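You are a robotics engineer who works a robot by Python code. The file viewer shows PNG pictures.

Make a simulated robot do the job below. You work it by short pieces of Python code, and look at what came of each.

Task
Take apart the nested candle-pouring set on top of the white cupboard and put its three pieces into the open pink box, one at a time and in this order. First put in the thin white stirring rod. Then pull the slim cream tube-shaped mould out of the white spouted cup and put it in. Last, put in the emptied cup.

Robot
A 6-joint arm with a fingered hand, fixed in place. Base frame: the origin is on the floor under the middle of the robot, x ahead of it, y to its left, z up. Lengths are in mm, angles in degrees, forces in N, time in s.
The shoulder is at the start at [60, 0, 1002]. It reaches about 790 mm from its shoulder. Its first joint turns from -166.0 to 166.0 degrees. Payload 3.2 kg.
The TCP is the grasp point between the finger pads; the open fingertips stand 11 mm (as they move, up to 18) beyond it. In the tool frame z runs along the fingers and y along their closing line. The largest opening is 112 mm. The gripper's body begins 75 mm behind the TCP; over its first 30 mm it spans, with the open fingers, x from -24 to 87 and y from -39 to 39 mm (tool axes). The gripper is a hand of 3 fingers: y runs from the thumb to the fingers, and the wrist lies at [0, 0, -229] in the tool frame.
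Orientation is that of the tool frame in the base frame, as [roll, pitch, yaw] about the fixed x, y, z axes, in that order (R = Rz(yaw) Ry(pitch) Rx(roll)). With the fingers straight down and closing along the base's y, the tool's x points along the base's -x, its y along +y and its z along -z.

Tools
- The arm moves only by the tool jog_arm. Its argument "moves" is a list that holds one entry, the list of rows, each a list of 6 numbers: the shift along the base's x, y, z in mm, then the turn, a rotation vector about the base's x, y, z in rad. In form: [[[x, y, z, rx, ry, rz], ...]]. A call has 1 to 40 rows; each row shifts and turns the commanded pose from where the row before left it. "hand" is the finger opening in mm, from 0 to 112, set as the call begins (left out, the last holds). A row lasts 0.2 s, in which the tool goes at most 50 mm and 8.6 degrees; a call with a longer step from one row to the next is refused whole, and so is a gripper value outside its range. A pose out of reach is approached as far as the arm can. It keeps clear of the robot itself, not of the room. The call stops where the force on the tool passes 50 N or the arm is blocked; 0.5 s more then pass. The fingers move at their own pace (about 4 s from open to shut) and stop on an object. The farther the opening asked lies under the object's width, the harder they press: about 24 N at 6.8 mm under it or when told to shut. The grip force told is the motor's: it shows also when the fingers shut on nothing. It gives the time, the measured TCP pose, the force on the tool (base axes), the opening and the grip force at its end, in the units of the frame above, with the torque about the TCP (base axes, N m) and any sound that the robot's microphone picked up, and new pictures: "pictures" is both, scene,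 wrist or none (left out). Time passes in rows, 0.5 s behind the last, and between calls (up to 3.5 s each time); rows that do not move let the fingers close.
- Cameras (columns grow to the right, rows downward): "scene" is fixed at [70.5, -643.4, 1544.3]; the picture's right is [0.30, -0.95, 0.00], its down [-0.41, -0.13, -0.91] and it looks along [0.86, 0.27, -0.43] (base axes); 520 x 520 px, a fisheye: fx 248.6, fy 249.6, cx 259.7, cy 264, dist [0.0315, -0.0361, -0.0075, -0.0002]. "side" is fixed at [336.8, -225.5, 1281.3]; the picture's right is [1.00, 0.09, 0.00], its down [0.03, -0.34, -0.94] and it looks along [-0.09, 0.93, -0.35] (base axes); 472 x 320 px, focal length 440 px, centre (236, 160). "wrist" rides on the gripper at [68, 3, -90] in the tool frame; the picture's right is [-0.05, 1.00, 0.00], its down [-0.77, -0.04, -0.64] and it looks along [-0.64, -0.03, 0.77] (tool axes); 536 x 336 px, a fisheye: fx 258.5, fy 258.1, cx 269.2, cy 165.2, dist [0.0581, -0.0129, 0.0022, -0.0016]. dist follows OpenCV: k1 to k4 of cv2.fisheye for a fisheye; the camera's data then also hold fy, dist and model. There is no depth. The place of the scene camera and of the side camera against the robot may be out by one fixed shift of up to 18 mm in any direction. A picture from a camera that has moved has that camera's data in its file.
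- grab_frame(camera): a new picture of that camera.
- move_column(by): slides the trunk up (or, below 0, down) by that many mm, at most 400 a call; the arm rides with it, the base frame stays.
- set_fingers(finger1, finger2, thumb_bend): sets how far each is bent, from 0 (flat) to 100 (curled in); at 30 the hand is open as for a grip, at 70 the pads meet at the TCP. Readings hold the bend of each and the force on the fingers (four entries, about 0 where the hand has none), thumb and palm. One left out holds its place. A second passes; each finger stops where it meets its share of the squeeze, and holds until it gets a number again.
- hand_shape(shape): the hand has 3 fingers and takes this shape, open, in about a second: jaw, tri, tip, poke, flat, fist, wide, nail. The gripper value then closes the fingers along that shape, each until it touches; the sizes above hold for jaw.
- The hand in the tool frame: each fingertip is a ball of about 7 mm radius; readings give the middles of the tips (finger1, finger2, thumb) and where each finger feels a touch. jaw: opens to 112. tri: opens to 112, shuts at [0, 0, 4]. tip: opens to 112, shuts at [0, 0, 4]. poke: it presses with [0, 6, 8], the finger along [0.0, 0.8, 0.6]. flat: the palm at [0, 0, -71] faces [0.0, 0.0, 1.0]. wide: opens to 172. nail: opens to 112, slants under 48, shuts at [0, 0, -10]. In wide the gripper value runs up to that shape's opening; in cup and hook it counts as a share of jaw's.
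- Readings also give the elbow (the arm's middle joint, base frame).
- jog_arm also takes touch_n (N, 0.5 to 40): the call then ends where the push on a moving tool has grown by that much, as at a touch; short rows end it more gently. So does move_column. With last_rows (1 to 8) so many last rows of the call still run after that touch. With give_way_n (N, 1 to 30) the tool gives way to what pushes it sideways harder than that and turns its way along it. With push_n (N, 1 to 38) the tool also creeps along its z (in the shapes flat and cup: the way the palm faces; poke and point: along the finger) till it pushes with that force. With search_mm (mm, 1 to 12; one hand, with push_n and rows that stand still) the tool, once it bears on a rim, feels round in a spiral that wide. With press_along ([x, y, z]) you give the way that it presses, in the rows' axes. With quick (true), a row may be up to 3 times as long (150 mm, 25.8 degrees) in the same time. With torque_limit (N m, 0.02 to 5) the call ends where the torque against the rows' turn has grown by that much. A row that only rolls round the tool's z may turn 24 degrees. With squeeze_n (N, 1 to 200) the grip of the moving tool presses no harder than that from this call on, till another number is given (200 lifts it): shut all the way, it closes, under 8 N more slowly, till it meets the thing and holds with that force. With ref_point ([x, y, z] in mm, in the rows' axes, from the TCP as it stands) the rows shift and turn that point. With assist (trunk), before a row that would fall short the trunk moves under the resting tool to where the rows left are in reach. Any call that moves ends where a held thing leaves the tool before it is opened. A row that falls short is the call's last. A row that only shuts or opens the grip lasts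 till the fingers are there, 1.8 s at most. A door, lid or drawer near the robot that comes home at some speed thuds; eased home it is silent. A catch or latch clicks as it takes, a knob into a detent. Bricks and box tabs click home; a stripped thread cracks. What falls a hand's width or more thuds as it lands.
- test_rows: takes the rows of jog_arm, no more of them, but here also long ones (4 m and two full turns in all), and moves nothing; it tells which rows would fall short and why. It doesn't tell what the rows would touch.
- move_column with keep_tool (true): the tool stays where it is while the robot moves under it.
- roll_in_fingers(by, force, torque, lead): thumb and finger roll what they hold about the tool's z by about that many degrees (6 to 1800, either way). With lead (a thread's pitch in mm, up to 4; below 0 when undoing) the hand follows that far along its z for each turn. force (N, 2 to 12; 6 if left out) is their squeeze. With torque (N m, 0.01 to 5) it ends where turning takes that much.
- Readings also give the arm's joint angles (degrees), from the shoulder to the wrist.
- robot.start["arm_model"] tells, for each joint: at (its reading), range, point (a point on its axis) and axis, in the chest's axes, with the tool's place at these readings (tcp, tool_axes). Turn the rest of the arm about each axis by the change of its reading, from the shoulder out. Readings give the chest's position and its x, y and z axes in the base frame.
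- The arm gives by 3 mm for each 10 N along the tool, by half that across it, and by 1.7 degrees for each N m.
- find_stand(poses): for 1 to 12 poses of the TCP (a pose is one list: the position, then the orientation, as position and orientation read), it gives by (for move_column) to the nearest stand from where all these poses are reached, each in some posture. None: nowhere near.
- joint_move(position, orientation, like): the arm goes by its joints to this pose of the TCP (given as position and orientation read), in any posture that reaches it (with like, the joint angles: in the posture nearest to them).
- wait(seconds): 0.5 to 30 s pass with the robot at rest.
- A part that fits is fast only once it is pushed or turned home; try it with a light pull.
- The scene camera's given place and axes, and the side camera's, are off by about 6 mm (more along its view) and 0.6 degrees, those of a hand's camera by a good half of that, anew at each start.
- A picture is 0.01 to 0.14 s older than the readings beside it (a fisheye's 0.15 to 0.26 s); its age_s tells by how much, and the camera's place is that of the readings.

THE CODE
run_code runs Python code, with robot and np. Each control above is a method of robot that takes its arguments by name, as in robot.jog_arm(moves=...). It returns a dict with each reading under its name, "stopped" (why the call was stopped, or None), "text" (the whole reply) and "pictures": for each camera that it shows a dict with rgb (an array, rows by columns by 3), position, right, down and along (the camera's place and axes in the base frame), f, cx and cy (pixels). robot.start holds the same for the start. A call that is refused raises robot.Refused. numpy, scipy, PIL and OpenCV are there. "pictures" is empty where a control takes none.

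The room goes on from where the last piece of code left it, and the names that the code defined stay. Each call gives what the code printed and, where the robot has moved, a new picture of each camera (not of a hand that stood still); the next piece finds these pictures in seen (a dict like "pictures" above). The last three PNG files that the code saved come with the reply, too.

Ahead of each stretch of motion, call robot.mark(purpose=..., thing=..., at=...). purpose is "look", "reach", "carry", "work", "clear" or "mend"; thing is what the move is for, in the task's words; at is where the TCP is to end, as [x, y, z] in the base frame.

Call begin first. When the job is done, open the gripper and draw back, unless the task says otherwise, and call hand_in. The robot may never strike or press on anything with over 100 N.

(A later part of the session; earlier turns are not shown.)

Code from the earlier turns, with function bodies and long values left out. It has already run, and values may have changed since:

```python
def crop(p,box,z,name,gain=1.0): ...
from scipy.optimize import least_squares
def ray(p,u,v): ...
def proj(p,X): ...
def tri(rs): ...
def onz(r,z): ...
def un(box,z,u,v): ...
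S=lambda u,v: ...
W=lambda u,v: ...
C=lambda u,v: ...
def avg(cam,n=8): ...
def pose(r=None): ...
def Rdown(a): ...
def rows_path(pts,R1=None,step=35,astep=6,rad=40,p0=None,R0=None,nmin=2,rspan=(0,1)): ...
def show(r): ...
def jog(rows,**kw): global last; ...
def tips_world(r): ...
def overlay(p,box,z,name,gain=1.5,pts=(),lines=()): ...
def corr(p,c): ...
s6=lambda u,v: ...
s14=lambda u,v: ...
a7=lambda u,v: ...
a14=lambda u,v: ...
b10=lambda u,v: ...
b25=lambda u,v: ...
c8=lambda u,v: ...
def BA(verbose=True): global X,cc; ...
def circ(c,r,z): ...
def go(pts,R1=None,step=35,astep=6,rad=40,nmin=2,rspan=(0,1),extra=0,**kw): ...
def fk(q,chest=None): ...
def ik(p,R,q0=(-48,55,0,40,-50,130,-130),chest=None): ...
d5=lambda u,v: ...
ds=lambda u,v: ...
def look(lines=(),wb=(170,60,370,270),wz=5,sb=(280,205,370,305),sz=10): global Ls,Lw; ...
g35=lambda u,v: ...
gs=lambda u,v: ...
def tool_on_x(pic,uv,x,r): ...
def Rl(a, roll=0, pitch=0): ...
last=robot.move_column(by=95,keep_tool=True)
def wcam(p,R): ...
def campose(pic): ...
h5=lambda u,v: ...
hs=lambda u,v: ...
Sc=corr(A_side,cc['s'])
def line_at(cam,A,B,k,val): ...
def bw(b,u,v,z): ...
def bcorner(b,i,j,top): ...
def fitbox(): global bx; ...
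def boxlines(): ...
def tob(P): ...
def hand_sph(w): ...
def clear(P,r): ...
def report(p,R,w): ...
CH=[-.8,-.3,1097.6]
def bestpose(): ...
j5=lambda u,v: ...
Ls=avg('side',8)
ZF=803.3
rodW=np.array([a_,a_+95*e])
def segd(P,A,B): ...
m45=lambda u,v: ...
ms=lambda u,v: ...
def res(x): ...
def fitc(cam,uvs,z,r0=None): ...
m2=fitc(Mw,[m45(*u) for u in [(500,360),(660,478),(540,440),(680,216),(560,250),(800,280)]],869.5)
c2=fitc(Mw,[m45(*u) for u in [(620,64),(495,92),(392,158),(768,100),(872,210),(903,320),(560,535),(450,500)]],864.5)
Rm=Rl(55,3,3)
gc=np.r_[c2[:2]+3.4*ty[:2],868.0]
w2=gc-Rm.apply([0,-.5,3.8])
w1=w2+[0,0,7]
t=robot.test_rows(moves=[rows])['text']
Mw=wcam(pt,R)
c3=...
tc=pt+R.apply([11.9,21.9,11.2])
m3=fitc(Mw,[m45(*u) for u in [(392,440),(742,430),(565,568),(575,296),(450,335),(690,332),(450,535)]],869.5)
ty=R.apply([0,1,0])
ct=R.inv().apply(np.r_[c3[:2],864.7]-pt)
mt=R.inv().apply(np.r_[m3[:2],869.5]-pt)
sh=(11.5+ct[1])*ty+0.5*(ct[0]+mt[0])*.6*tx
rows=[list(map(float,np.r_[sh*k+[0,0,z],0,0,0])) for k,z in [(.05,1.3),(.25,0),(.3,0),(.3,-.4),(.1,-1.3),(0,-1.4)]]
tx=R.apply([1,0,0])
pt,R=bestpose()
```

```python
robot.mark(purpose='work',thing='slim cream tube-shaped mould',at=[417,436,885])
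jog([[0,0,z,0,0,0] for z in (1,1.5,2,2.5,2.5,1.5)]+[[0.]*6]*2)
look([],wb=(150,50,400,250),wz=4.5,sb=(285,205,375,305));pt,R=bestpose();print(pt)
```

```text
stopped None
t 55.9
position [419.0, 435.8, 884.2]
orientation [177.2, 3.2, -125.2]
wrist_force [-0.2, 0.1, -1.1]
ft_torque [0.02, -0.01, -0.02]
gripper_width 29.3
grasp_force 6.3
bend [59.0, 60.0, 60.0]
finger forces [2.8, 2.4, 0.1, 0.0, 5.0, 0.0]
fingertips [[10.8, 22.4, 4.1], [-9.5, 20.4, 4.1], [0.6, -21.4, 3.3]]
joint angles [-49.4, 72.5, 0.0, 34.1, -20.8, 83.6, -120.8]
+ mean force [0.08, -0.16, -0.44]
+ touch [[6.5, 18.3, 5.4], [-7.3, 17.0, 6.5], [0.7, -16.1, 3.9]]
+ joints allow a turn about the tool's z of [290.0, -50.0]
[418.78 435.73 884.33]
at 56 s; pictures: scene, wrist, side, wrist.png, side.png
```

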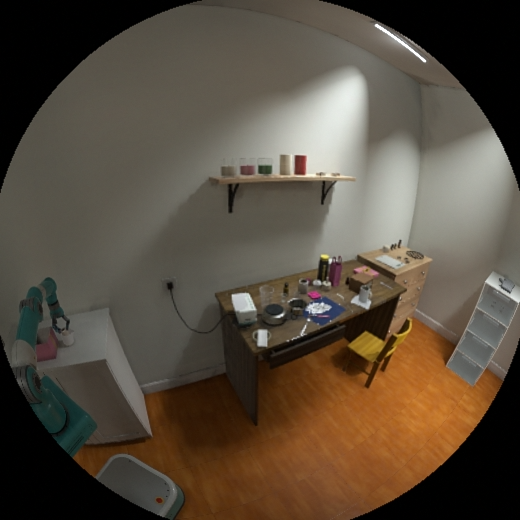

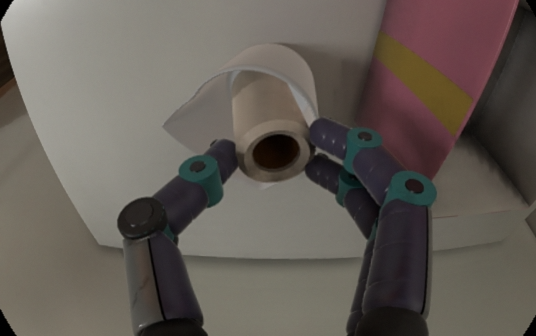

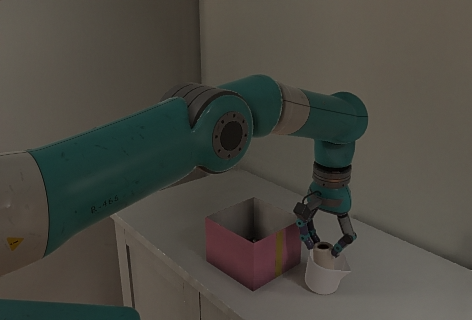

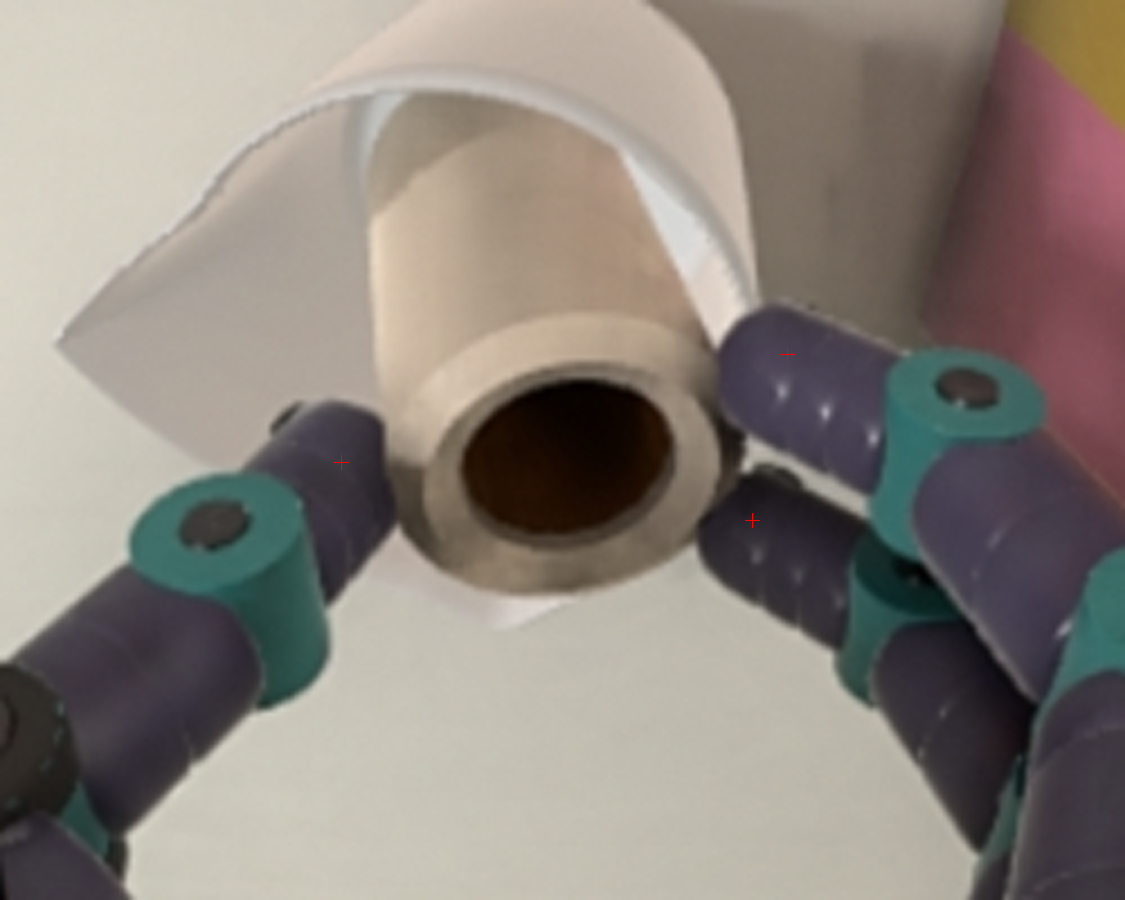

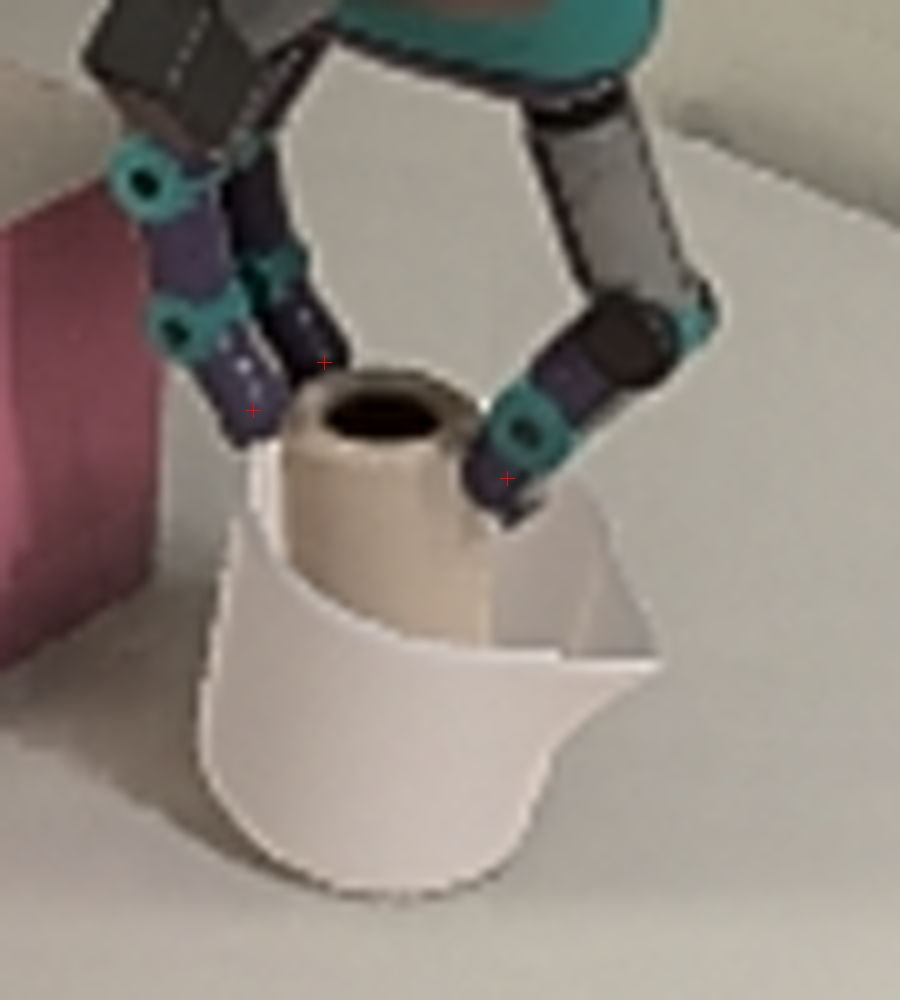

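```python
robot.mark(purpose='mend',thing='white spouted cup',at=[419,436,884])
jog([[0.]*6]*4,squeeze_n=3)
look([],wb=(150,50,400,250),wz=4.5,sb=(285,205,375,305))
```

```text
stopped None
t 56.9
position [418.9, 436.0, 883.9]
orientation [177.2, 3.2, -125.2]
wrist_force [0.0, 0.1, -0.9]
ft_torque [-0.02, -0.02, 0.02]
gripper_width 29.0
grasp_force 3.6
bend [59.0, 60.0, 60.0]
finger forces [1.7, 1.5, 0.0, 0.1, 2.9, 0.0]
fingertips [[10.8, 22.4, 4.1], [-9.9, 22.0, 4.8], [0.0, -22.3, 3.1]]
joint angles [-49.4, 72.6, 0.0, 33.9, -20.8, 83.6, -120.8]
+ mean force [-0.2, 0.15, -0.69]
+ touch [[6.5, 17.3, 4.0], [-7.4, 16.6, 5.2], [-0.2, -16.2, 4.3]]
+ joints allow a turn about the tool's z of [290.0, -50.0]
at 57 s; pictures: scene, wrist, side, wrist.png, side.png
```

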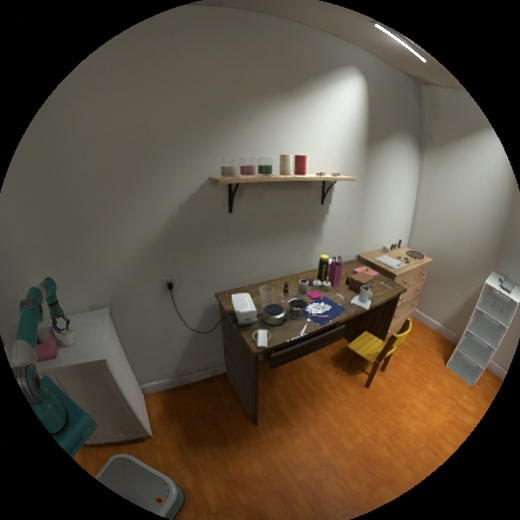

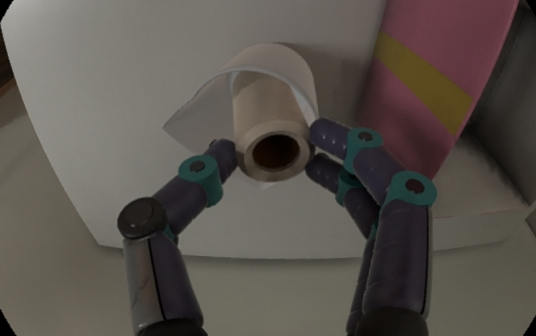

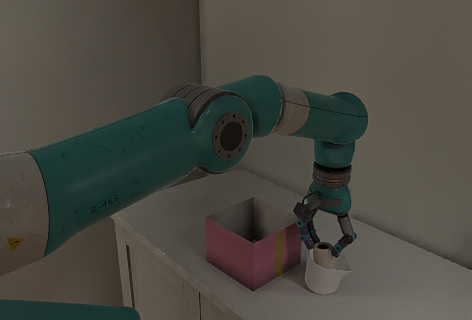

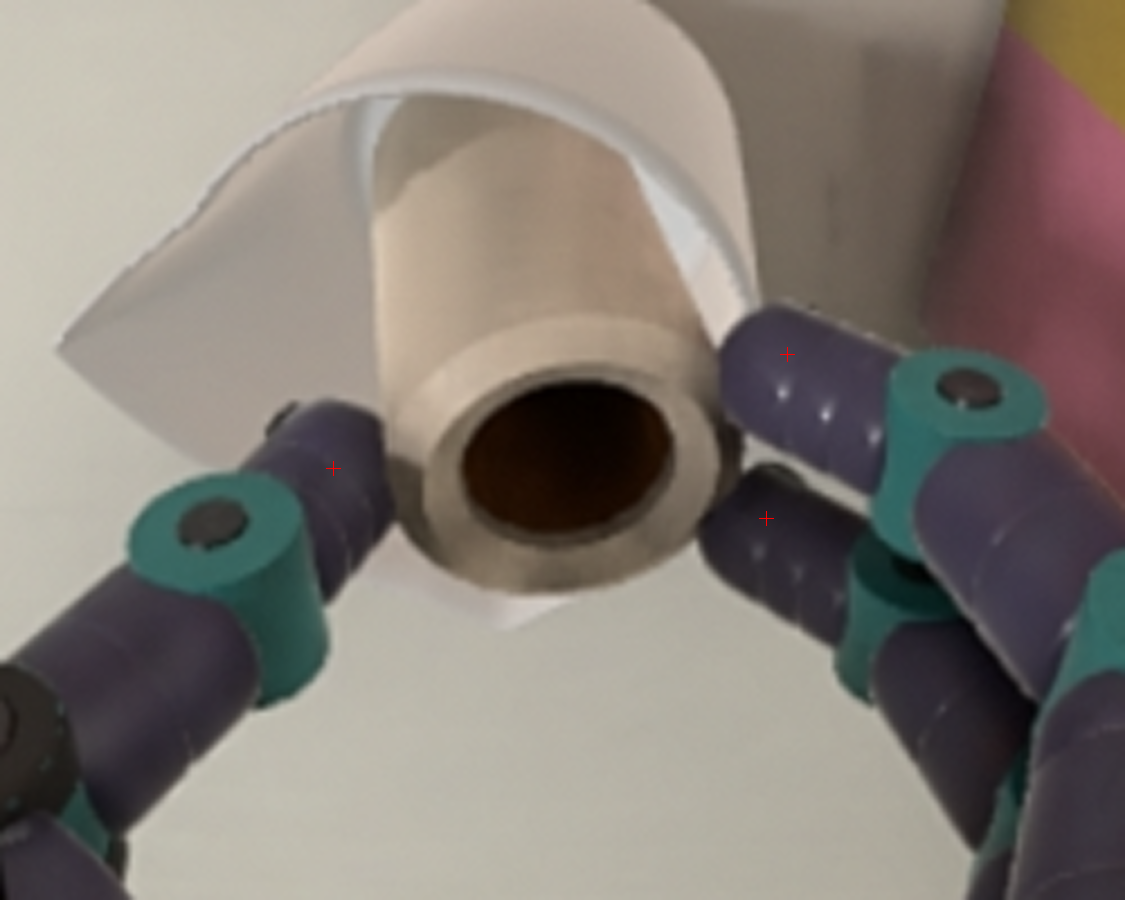

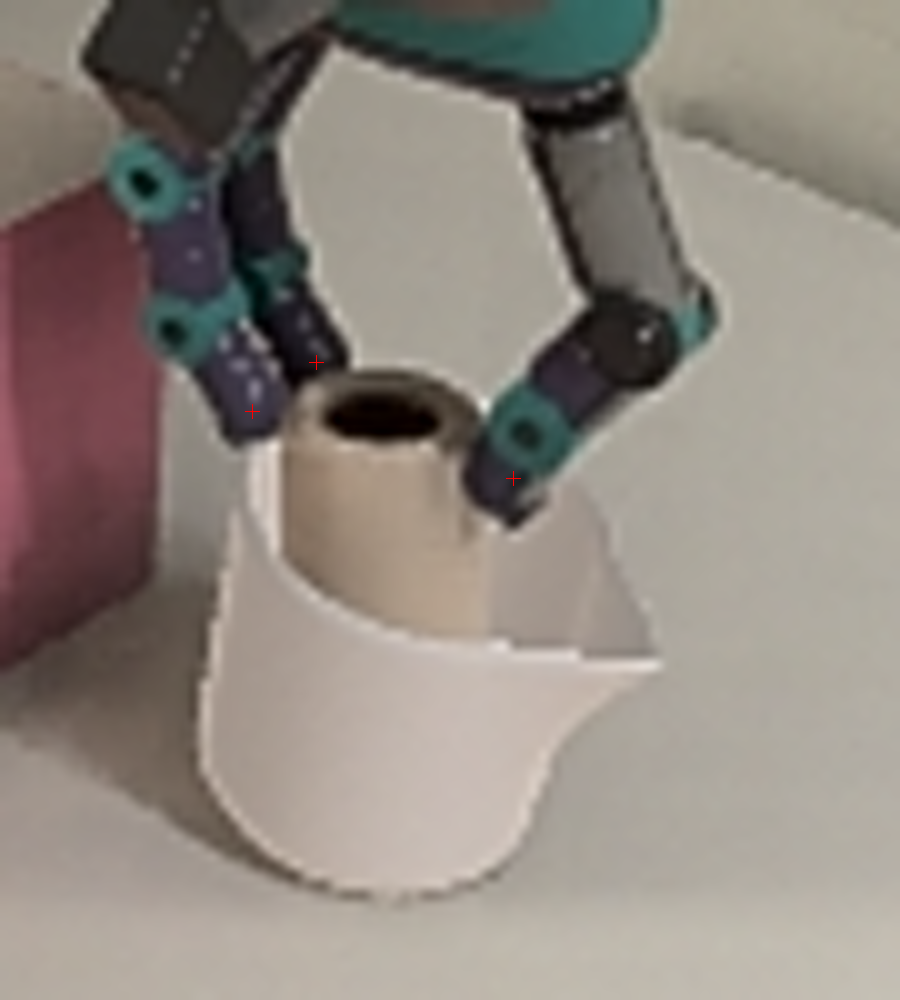

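```python
pt,R=bestpose();ty=R.apply([0,1,0]);ty[2]=0
d=12*ty+[0,0,-4]
robot.mark(purpose='mend',thing='white spouted cup',at=[float(a) for a in pt+d])
go([pose()[0]+d],step=3,extra=2)
look([],wb=(150,30,400,230),wz=4.5,sb=(275,205,365,305))
```

```text
9 every row is in reach
stopped None
t 58.8
position [406.9, 443.3, 880.0]
orientation [177.2, 3.2, -125.2]
wrist_force [-0.3, 0.0, -1.5]
ft_torque [0.03, 0.01, -0.01]
gripper_width 30.0
grasp_force 3.2
bend [59.0, 60.0, 59.0]
finger forces [1.6, 1.2, 0.1, 0.0, 2.6, 0.0]
fingertips [[10.8, 22.4, 4.1], [-10.2, 20.8, 4.7], [0.0, -22.3, 3.1]]
joint angles [-50.7, 72.0, 0.0, 36.0, -20.1, 81.7, -118.8]
+ mean force [-0.34, 0.18, -1.02]
+ touch [[6.9, 17.2, 4.2], [-6.3, 15.6, 3.4], [0.2, -16.8, 3.8]]
+ joints allow a turn about the tool's z of [290.0, -50.0]
at 59 s; pictures: scene, wrist, side, wrist.png, side.png
```

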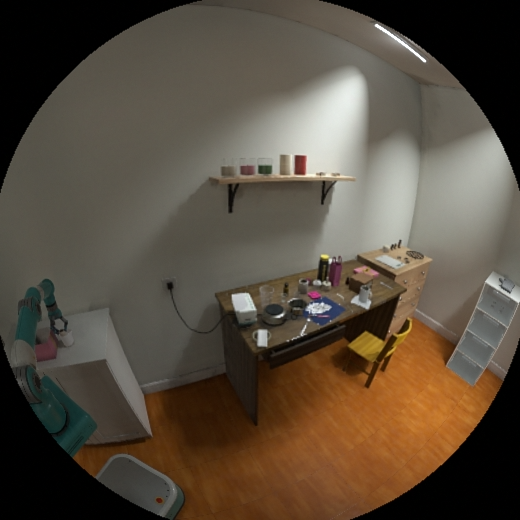

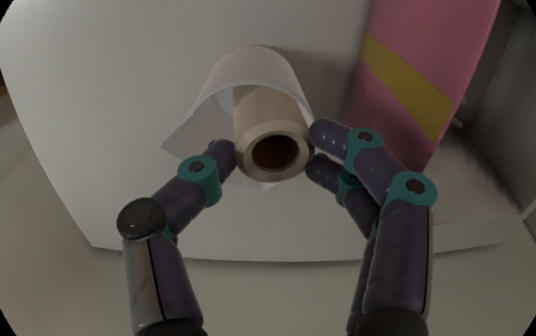

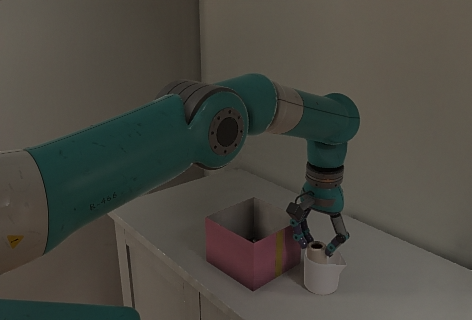

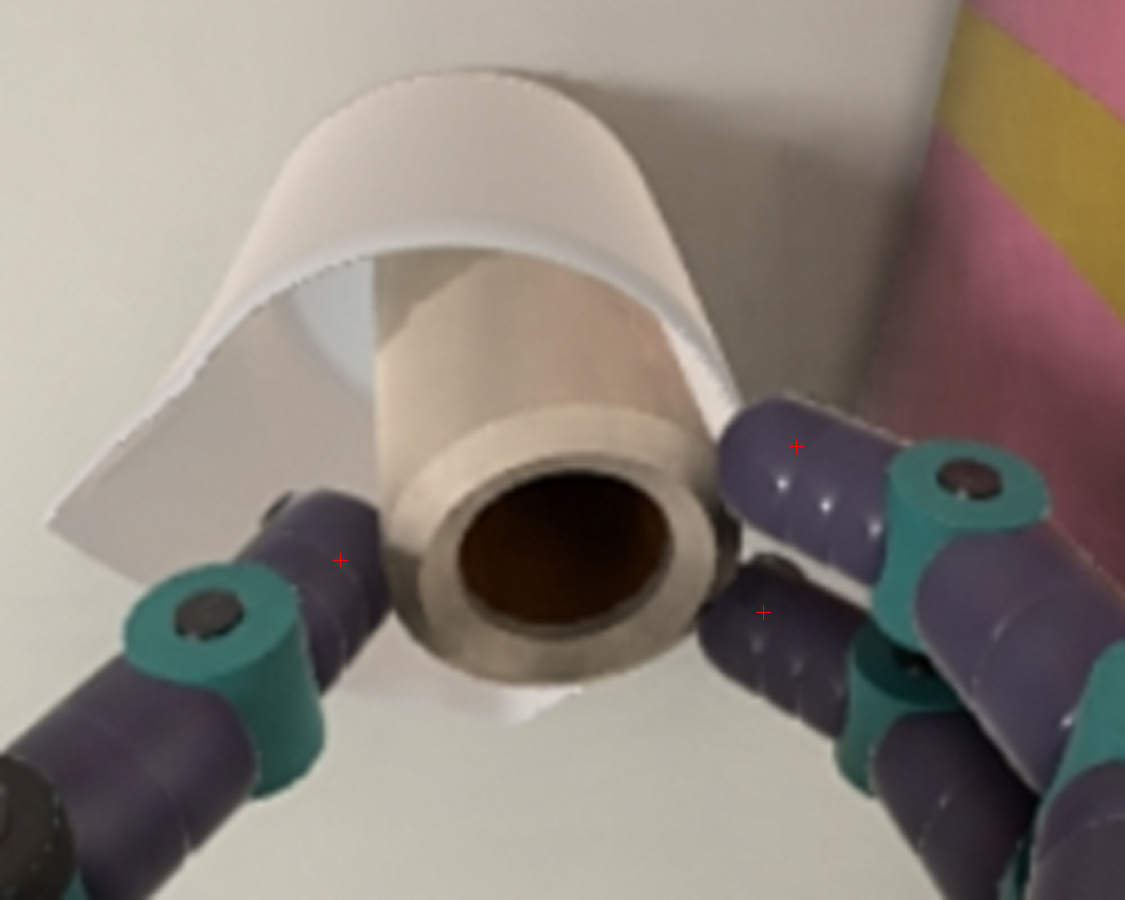

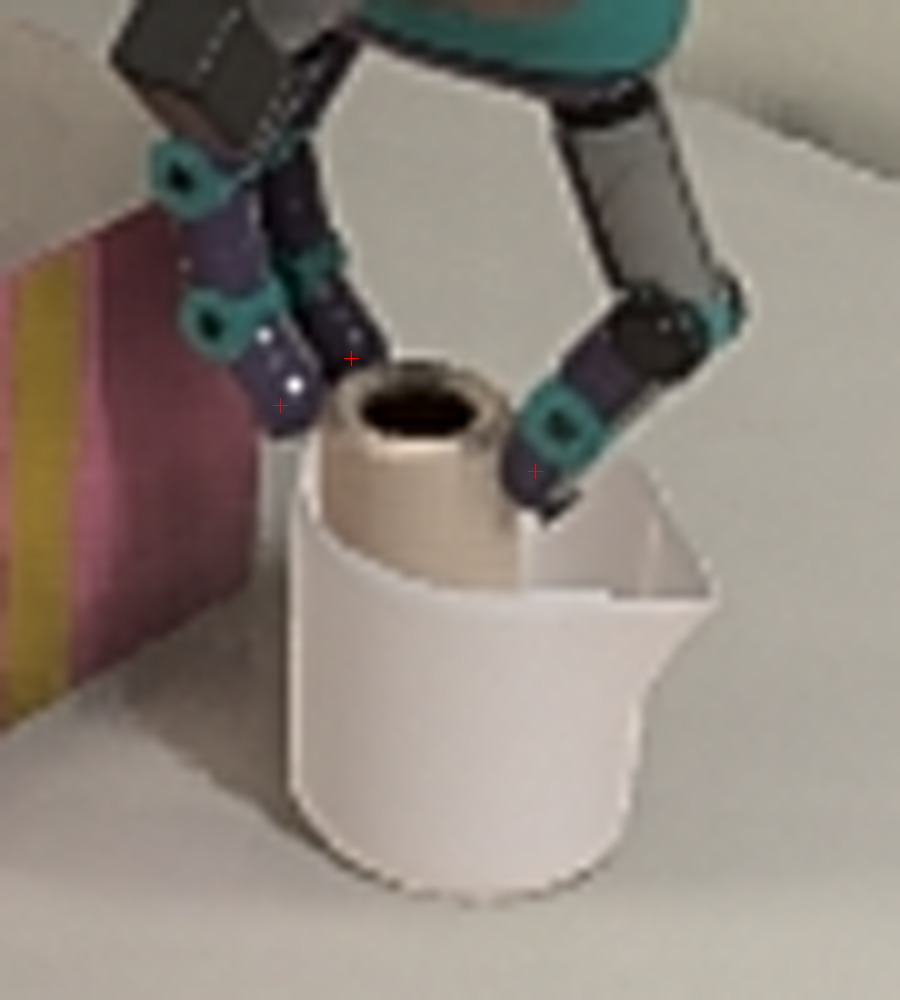

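```python
robot.mark(purpose='work',thing='slim cream tube-shaped mould',at=[407,443,902])
go([pose()[0]+[0,0,22]],step=5,extra=3)
look([],wb=(150,30,400,230),wz=4.5,sb=(275,205,365,305))
```

```text
10 every row is in reach
stopped None
t 60.9
position [407.0, 442.8, 901.9]
orientation [177.2, 3.2, -125.2]
wrist_force [0.2, 0.9, -0.9]
ft_torque [-0.01, -0.03, 0.02]
gripper_width 30.0
grasp_force 2.5
bend [59.0, 60.0, 59.0]
finger forces [1.6, 1.2, 0.0, 0.0, 2.5, 0.0]
fingertips [[10.8, 22.4, 4.1], [-10.2, 20.8, 4.7], [0.0, -22.3, 3.1]]
joint angles [-50.7, 70.0, 0.0, 35.7, -21.3, 84.5, -119.7]
+ mean force [-0.34, 0.04, -0.77]
+ touch [[6.8, 16.8, 3.9], [-7.0, 16.2, 4.0], [-0.2, -16.1, 4.3]]
+ joints allow a turn about the tool's z of [290.0, -50.0]
at 61 s; pictures: scene, wrist, side, wrist.png, side.png
```

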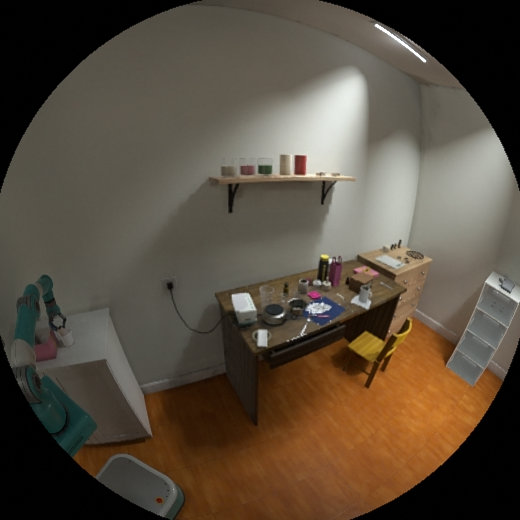

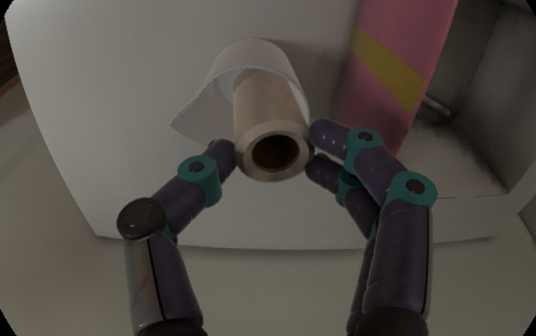

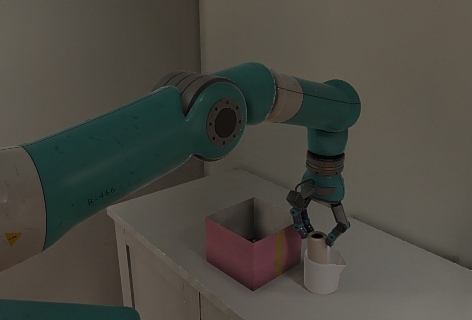

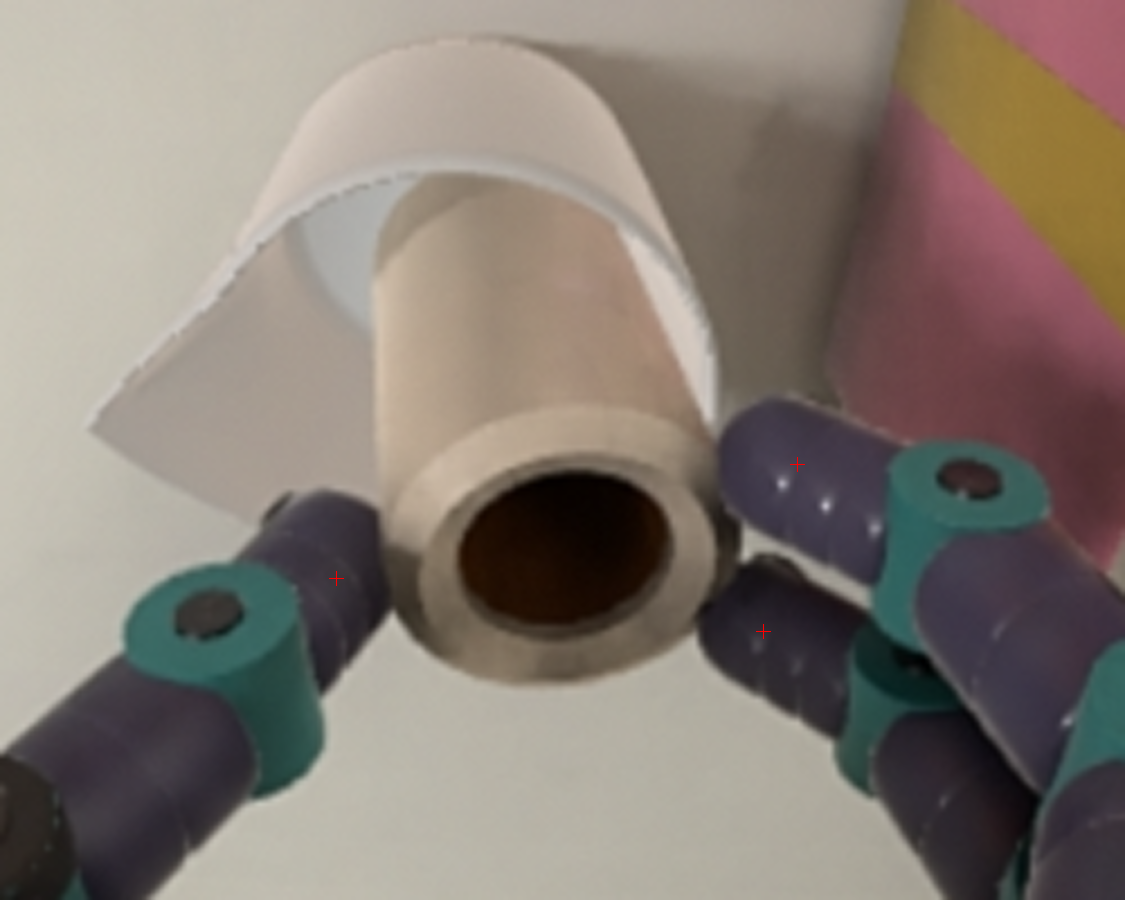

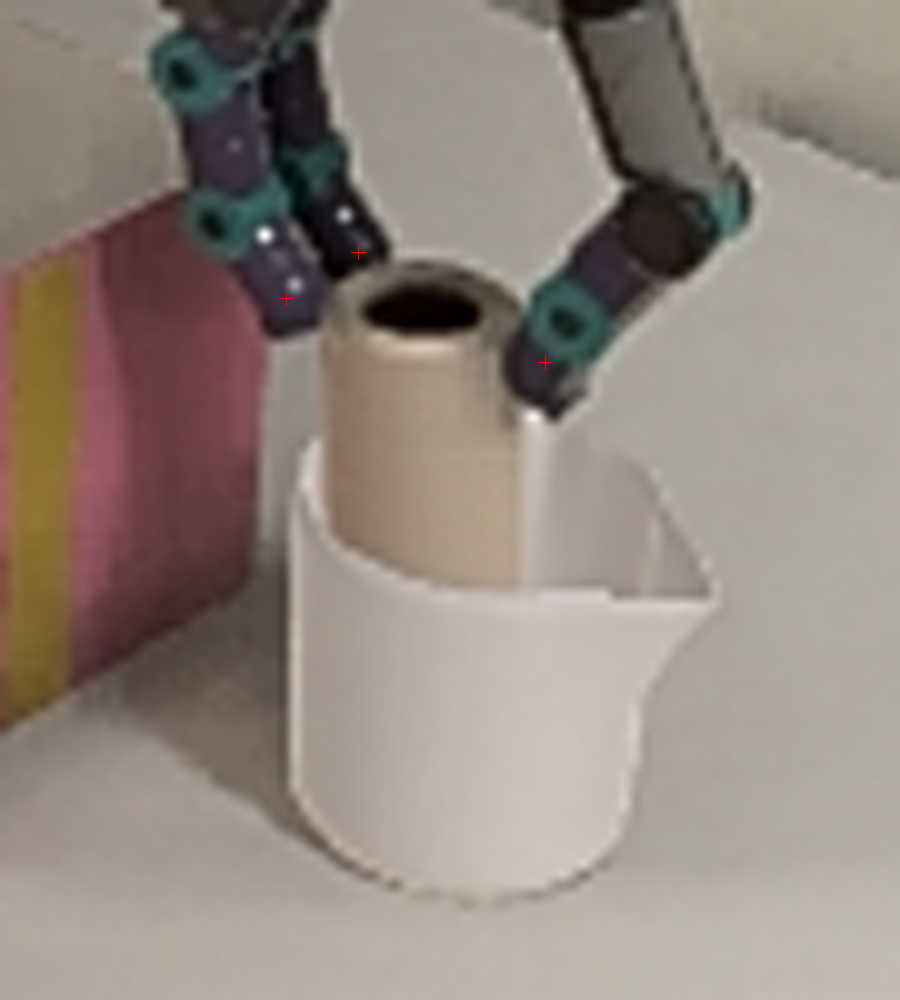

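```python
pt,R=bestpose();Mw=wcam(pt,R)
n45=lambda u,v:un((150,30),4.5,u,v);ns=lambda u,v:un((275,205),10,u,v)
rays_=[ray(Mw,*n45(*u)) for u in [(374,300),(376,400),(378,500),(620,230),(668,340),(715,445)]]+[ray(Sc,*ns(*u)) for u in [(323,330),(323,510),(520,420),(521,580)]]
def axfit(rs,pt,R):
    def res(x):
        c=pt+R.apply([x[0],x[1],3]);a=R.apply([x[2],x[3],1]);r=[]
        for k,(o,d) in enumerate(rs):
            n=np.cross(a,d);n/=np.linalg.norm(n);r.append((abs((c-o)@n+(x[5] if k>=6 else 0))-x[4])/(.15 if k<6 else .4))
        return np.r_[r,x[0]/1.,(x[4]-17.4)/.4,x[5]/1.]
    f=least_squares(res,[0,0,0,0,17.5,0]);return f.x,f.fun
x,fun=axfit(rays_,pt,R);print(x,fun,np.degrees(np.arctan(x[2:4])))
axT=np.array([x[2],x[3],1]);axT/=np.linalg.norm(axT);topT=np.array([x[0],x[1],2.0]);print(R.apply(axT))
print('rod end',tob(onz(ray(Mw,451,114),806)),tob(onz(ray(Mw,424,98),806)))
```

```text
[ 1.7   0.06  0.06 -0.12 17.27 -0.42] [-0.16  0.06  0.66 -0.11 -0.36  0.99 -1.09 -0.42 -1.26 -0.41  1.7  -0.32
 -0.42] [ 3.72 -7.11]
[ 0.06 -0.05 -1.  ]
rod end [[ 53.18  53.98 806.  ]] [[ 41.43  13.59 806.  ]]
at 61 s; pictures: none, as the robot has not moved
```

```python
np.set_printoptions(precision=1,suppress=True)
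for u,v,yaw in [(-6,-39,8),(-8,-39,8),(-6,-40,0),(-5,-40,8)]:
    Rq=Rl(bx[2]-90+yaw,7,3.5);pq=bw(bx,u,v,ZF+68)-Rq.apply(topT);print(u,v,yaw,pq,report(pq,Rq,40))
Rq=Rl(bx[2]-90+8,7,3.5);pq=bw(bx,-6,-39,ZF+68)-Rq.apply(topT)
p=pose()[0]
robot.mark(purpose='carry',thing='slim cream tube-shaped mould',at=[float(a) for a in pq])
if go([np.r_[p[:2]+[1,-2],992],np.r_[pq[:2],992],np.r_[pq[:2],974]],Rq,step=18,astep=7.5,rad=22,rspan=(.22,1),squeeze_n=5):
    pt,R=bestpose()
    look(boxlines()+[circ(bw(bx,-6,-39,0),17.5,ZF),rodW],wb=(0,0,536,336),wz=2.5,sb=(180,120,380,320),sz=5)
```

```text
-6 -39 8 [316.7 470.6 873.4] wall [3.8 5.5 7.6] at [[0.0, -43.0, -41.0], [0.0, -40.0, -35.0], [0.0, -38.0, -29.0]] lowest 859.1
-8 -39 8 [315.3 469.1 873.4] wall [2.6 3.7 5.6] at [[0.0, -43.0, -41.0], [0.0, -40.0, -35.0], [0.0, -38.0, -29.0]] lowest 859.1
-6 -40 0 [317.3 469.8 873.4] wall [3.5 4.1 4.2] at [[0.0, -43.0, -41.0], [-10.0, 36.0, -14.0], [-10.0, 29.0, -1.0]] lowest 859.1
-5 -40 8 [318.1 470.7 873.4] wall [4.4 6.4 7.9] at [[0.0, -43.0, -41.0], [0.0, -40.0, -35.0], [0.0, -32.0, -17.0]] lowest 859.1
23 every row is in reach
stopped None
t 65.9
position [316.2, 470.9, 972.0]
orientation [173.0, 3.3, 145.9]
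wrist_force [-0.1, -0.2, -0.8]
ft_torque [-0.01, -0.03, -0.01]
gripper_width 28.6
grasp_force 4.8
bend [60.0, 60.0, 60.0]
finger forces [2.3, 1.8, 0.1, 0.0, 4.0, 0.1]
fingertips [[10.2, 21.0, 4.0], [-10.2, 20.8, 4.7], [0.2, -22.5, 3.8]]
joint angles [-63.1, 51.5, 0.0, 58.1, -25.7, 75.4, -12.3]
+ touch [[7.2, 16.7, 3.6], [-7.7, 16.0, 4.6], [0.4, -15.9, 4.0]]
+ joints allow a turn about the tool's z of [180.0, -160.0]
at 66 s; pictures: scene, wrist, side, wrist.png, side.png
```

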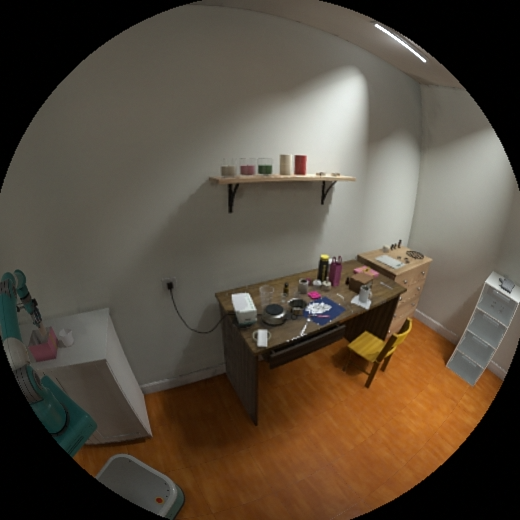

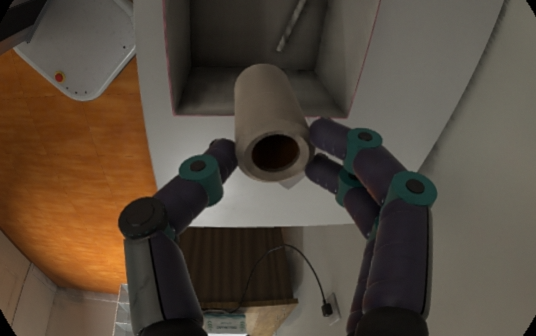

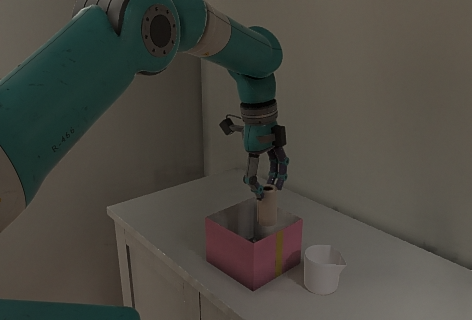

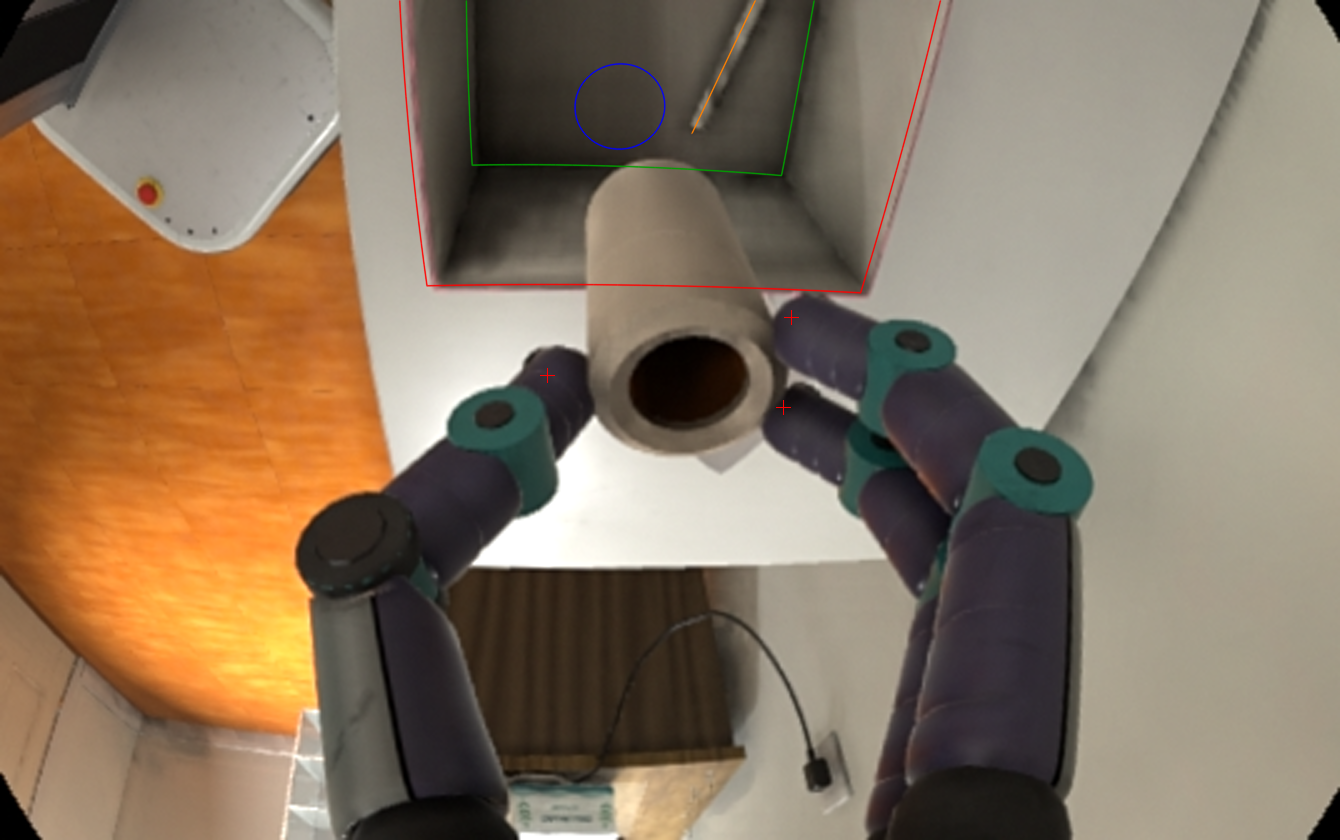

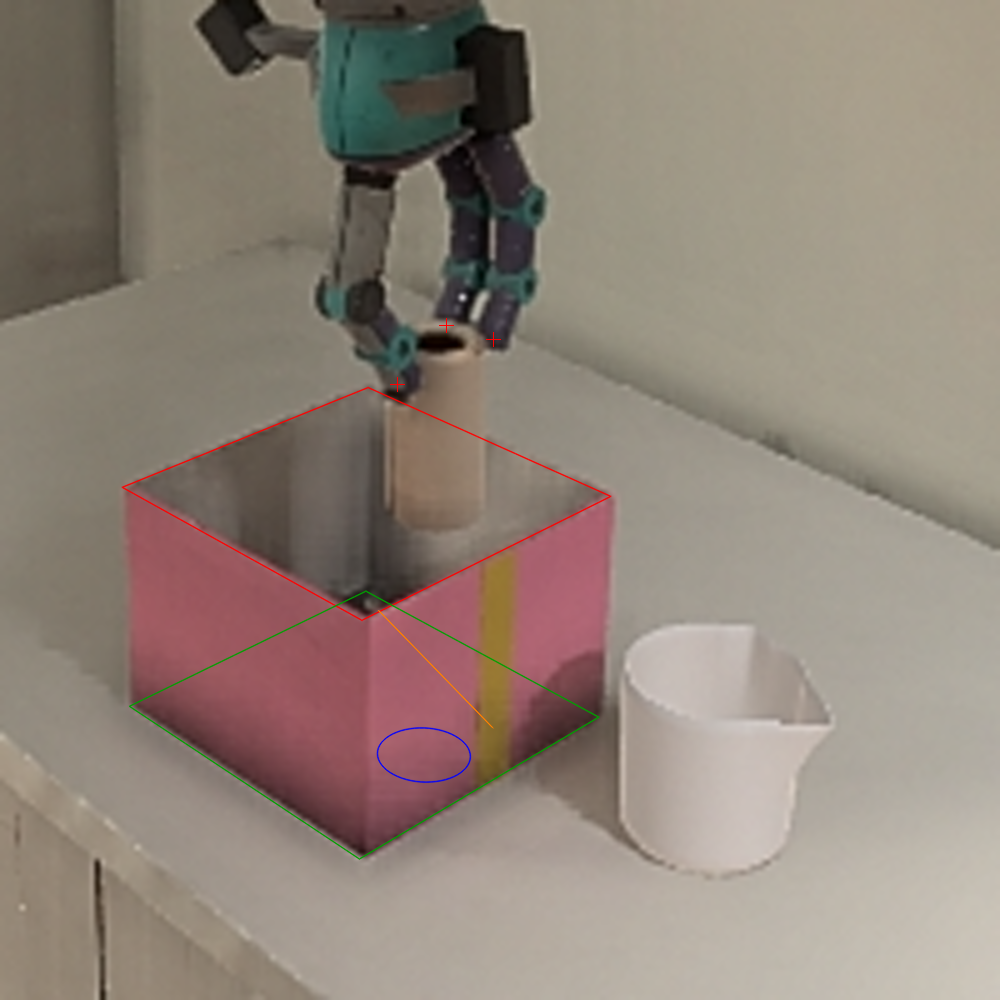

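```python
Cup_side=Ls
bx[:2]=bw(bx,1.0,-.3,0)[:2]
pq=bw(bx,-6,-39,ZF+68)-Rq.apply(topT);p=pose()[0];print(pt,p,pq)
dxy=np.r_[(pq-pt)[:2],0]
robot.mark(purpose='carry',thing='slim cream tube-shaped mould',at=[float(a) for a in pq])
h=pt[2]-879
rows=rows_path([p+dxy+[0,0,-h]],step=16)
jog(rows)
if last['stopped'] is None:
    jog([[0,0,-1.,0,0,0]]*10,touch_n=1.2)
look(boxlines()+[rodW],wb=(0,0,536,336),wz=2.5,sb=(180,120,380,320),sz=5)
```

```text
[361.4 456.5 935.8] [316.2 470.9 972. ] [317.6 471.2 873.4]
stopped None
t 67.6
position [272.9, 487.1, 916.7]
orientation [173.0, 3.5, 145.8]
wrist_force [0.0, 0.0, -0.5]
ft_torque [0.02, -0.02, -0.04]
gripper_width 28.6
grasp_force 4.8
bend [60.0, 60.0, 60.0]
finger forces [2.4, 1.8, 0.0, 0.1, 4.0, 0.0]
fingertips [[10.2, 21.0, 4.0], [-10.2, 20.8, 4.7], [0.2, -22.5, 3.8]]
joint angles [-68.5, 54.8, 0.0, 64.2, -23.3, 64.4, -2.0]
+ touch [[6.5, 17.2, 4.2], [-7.0, 16.2, 3.6], [0.5, -15.6, 4.6]]
+ joints allow a turn about the tool's z of [170.0, -170.0]
stopped None
t 70.0
position [273.4, 484.6, 908.9]
orientation [173.0, 3.3, 145.9]
wrist_force [0.6, -0.1, 0.4]
ft_torque [-0.01, 0.02, -0.02]
gripper_width 28.6
grasp_force 5.2
bend [60.0, 60.0, 60.0]
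finger forces [2.4, 1.8, 0.1, 0.1, 3.9, 0.0]
fingertips [[10.2, 21.0, 4.0], [-10.2, 20.8, 4.7], [0.2, -22.5, 3.8]]
joint angles [-68.3, 55.4, 0.0, 65.1, -22.8, 62.6, -1.5]
+ touch [[7.3, 16.4, 3.8], [-7.9, 15.6, 4.8], [0.3, -16.7, 3.4]]
+ joints allow a turn about the tool's z of [170.0, -170.0]
at 70 s; pictures: scene, wrist, side, wrist.png, side.png
```

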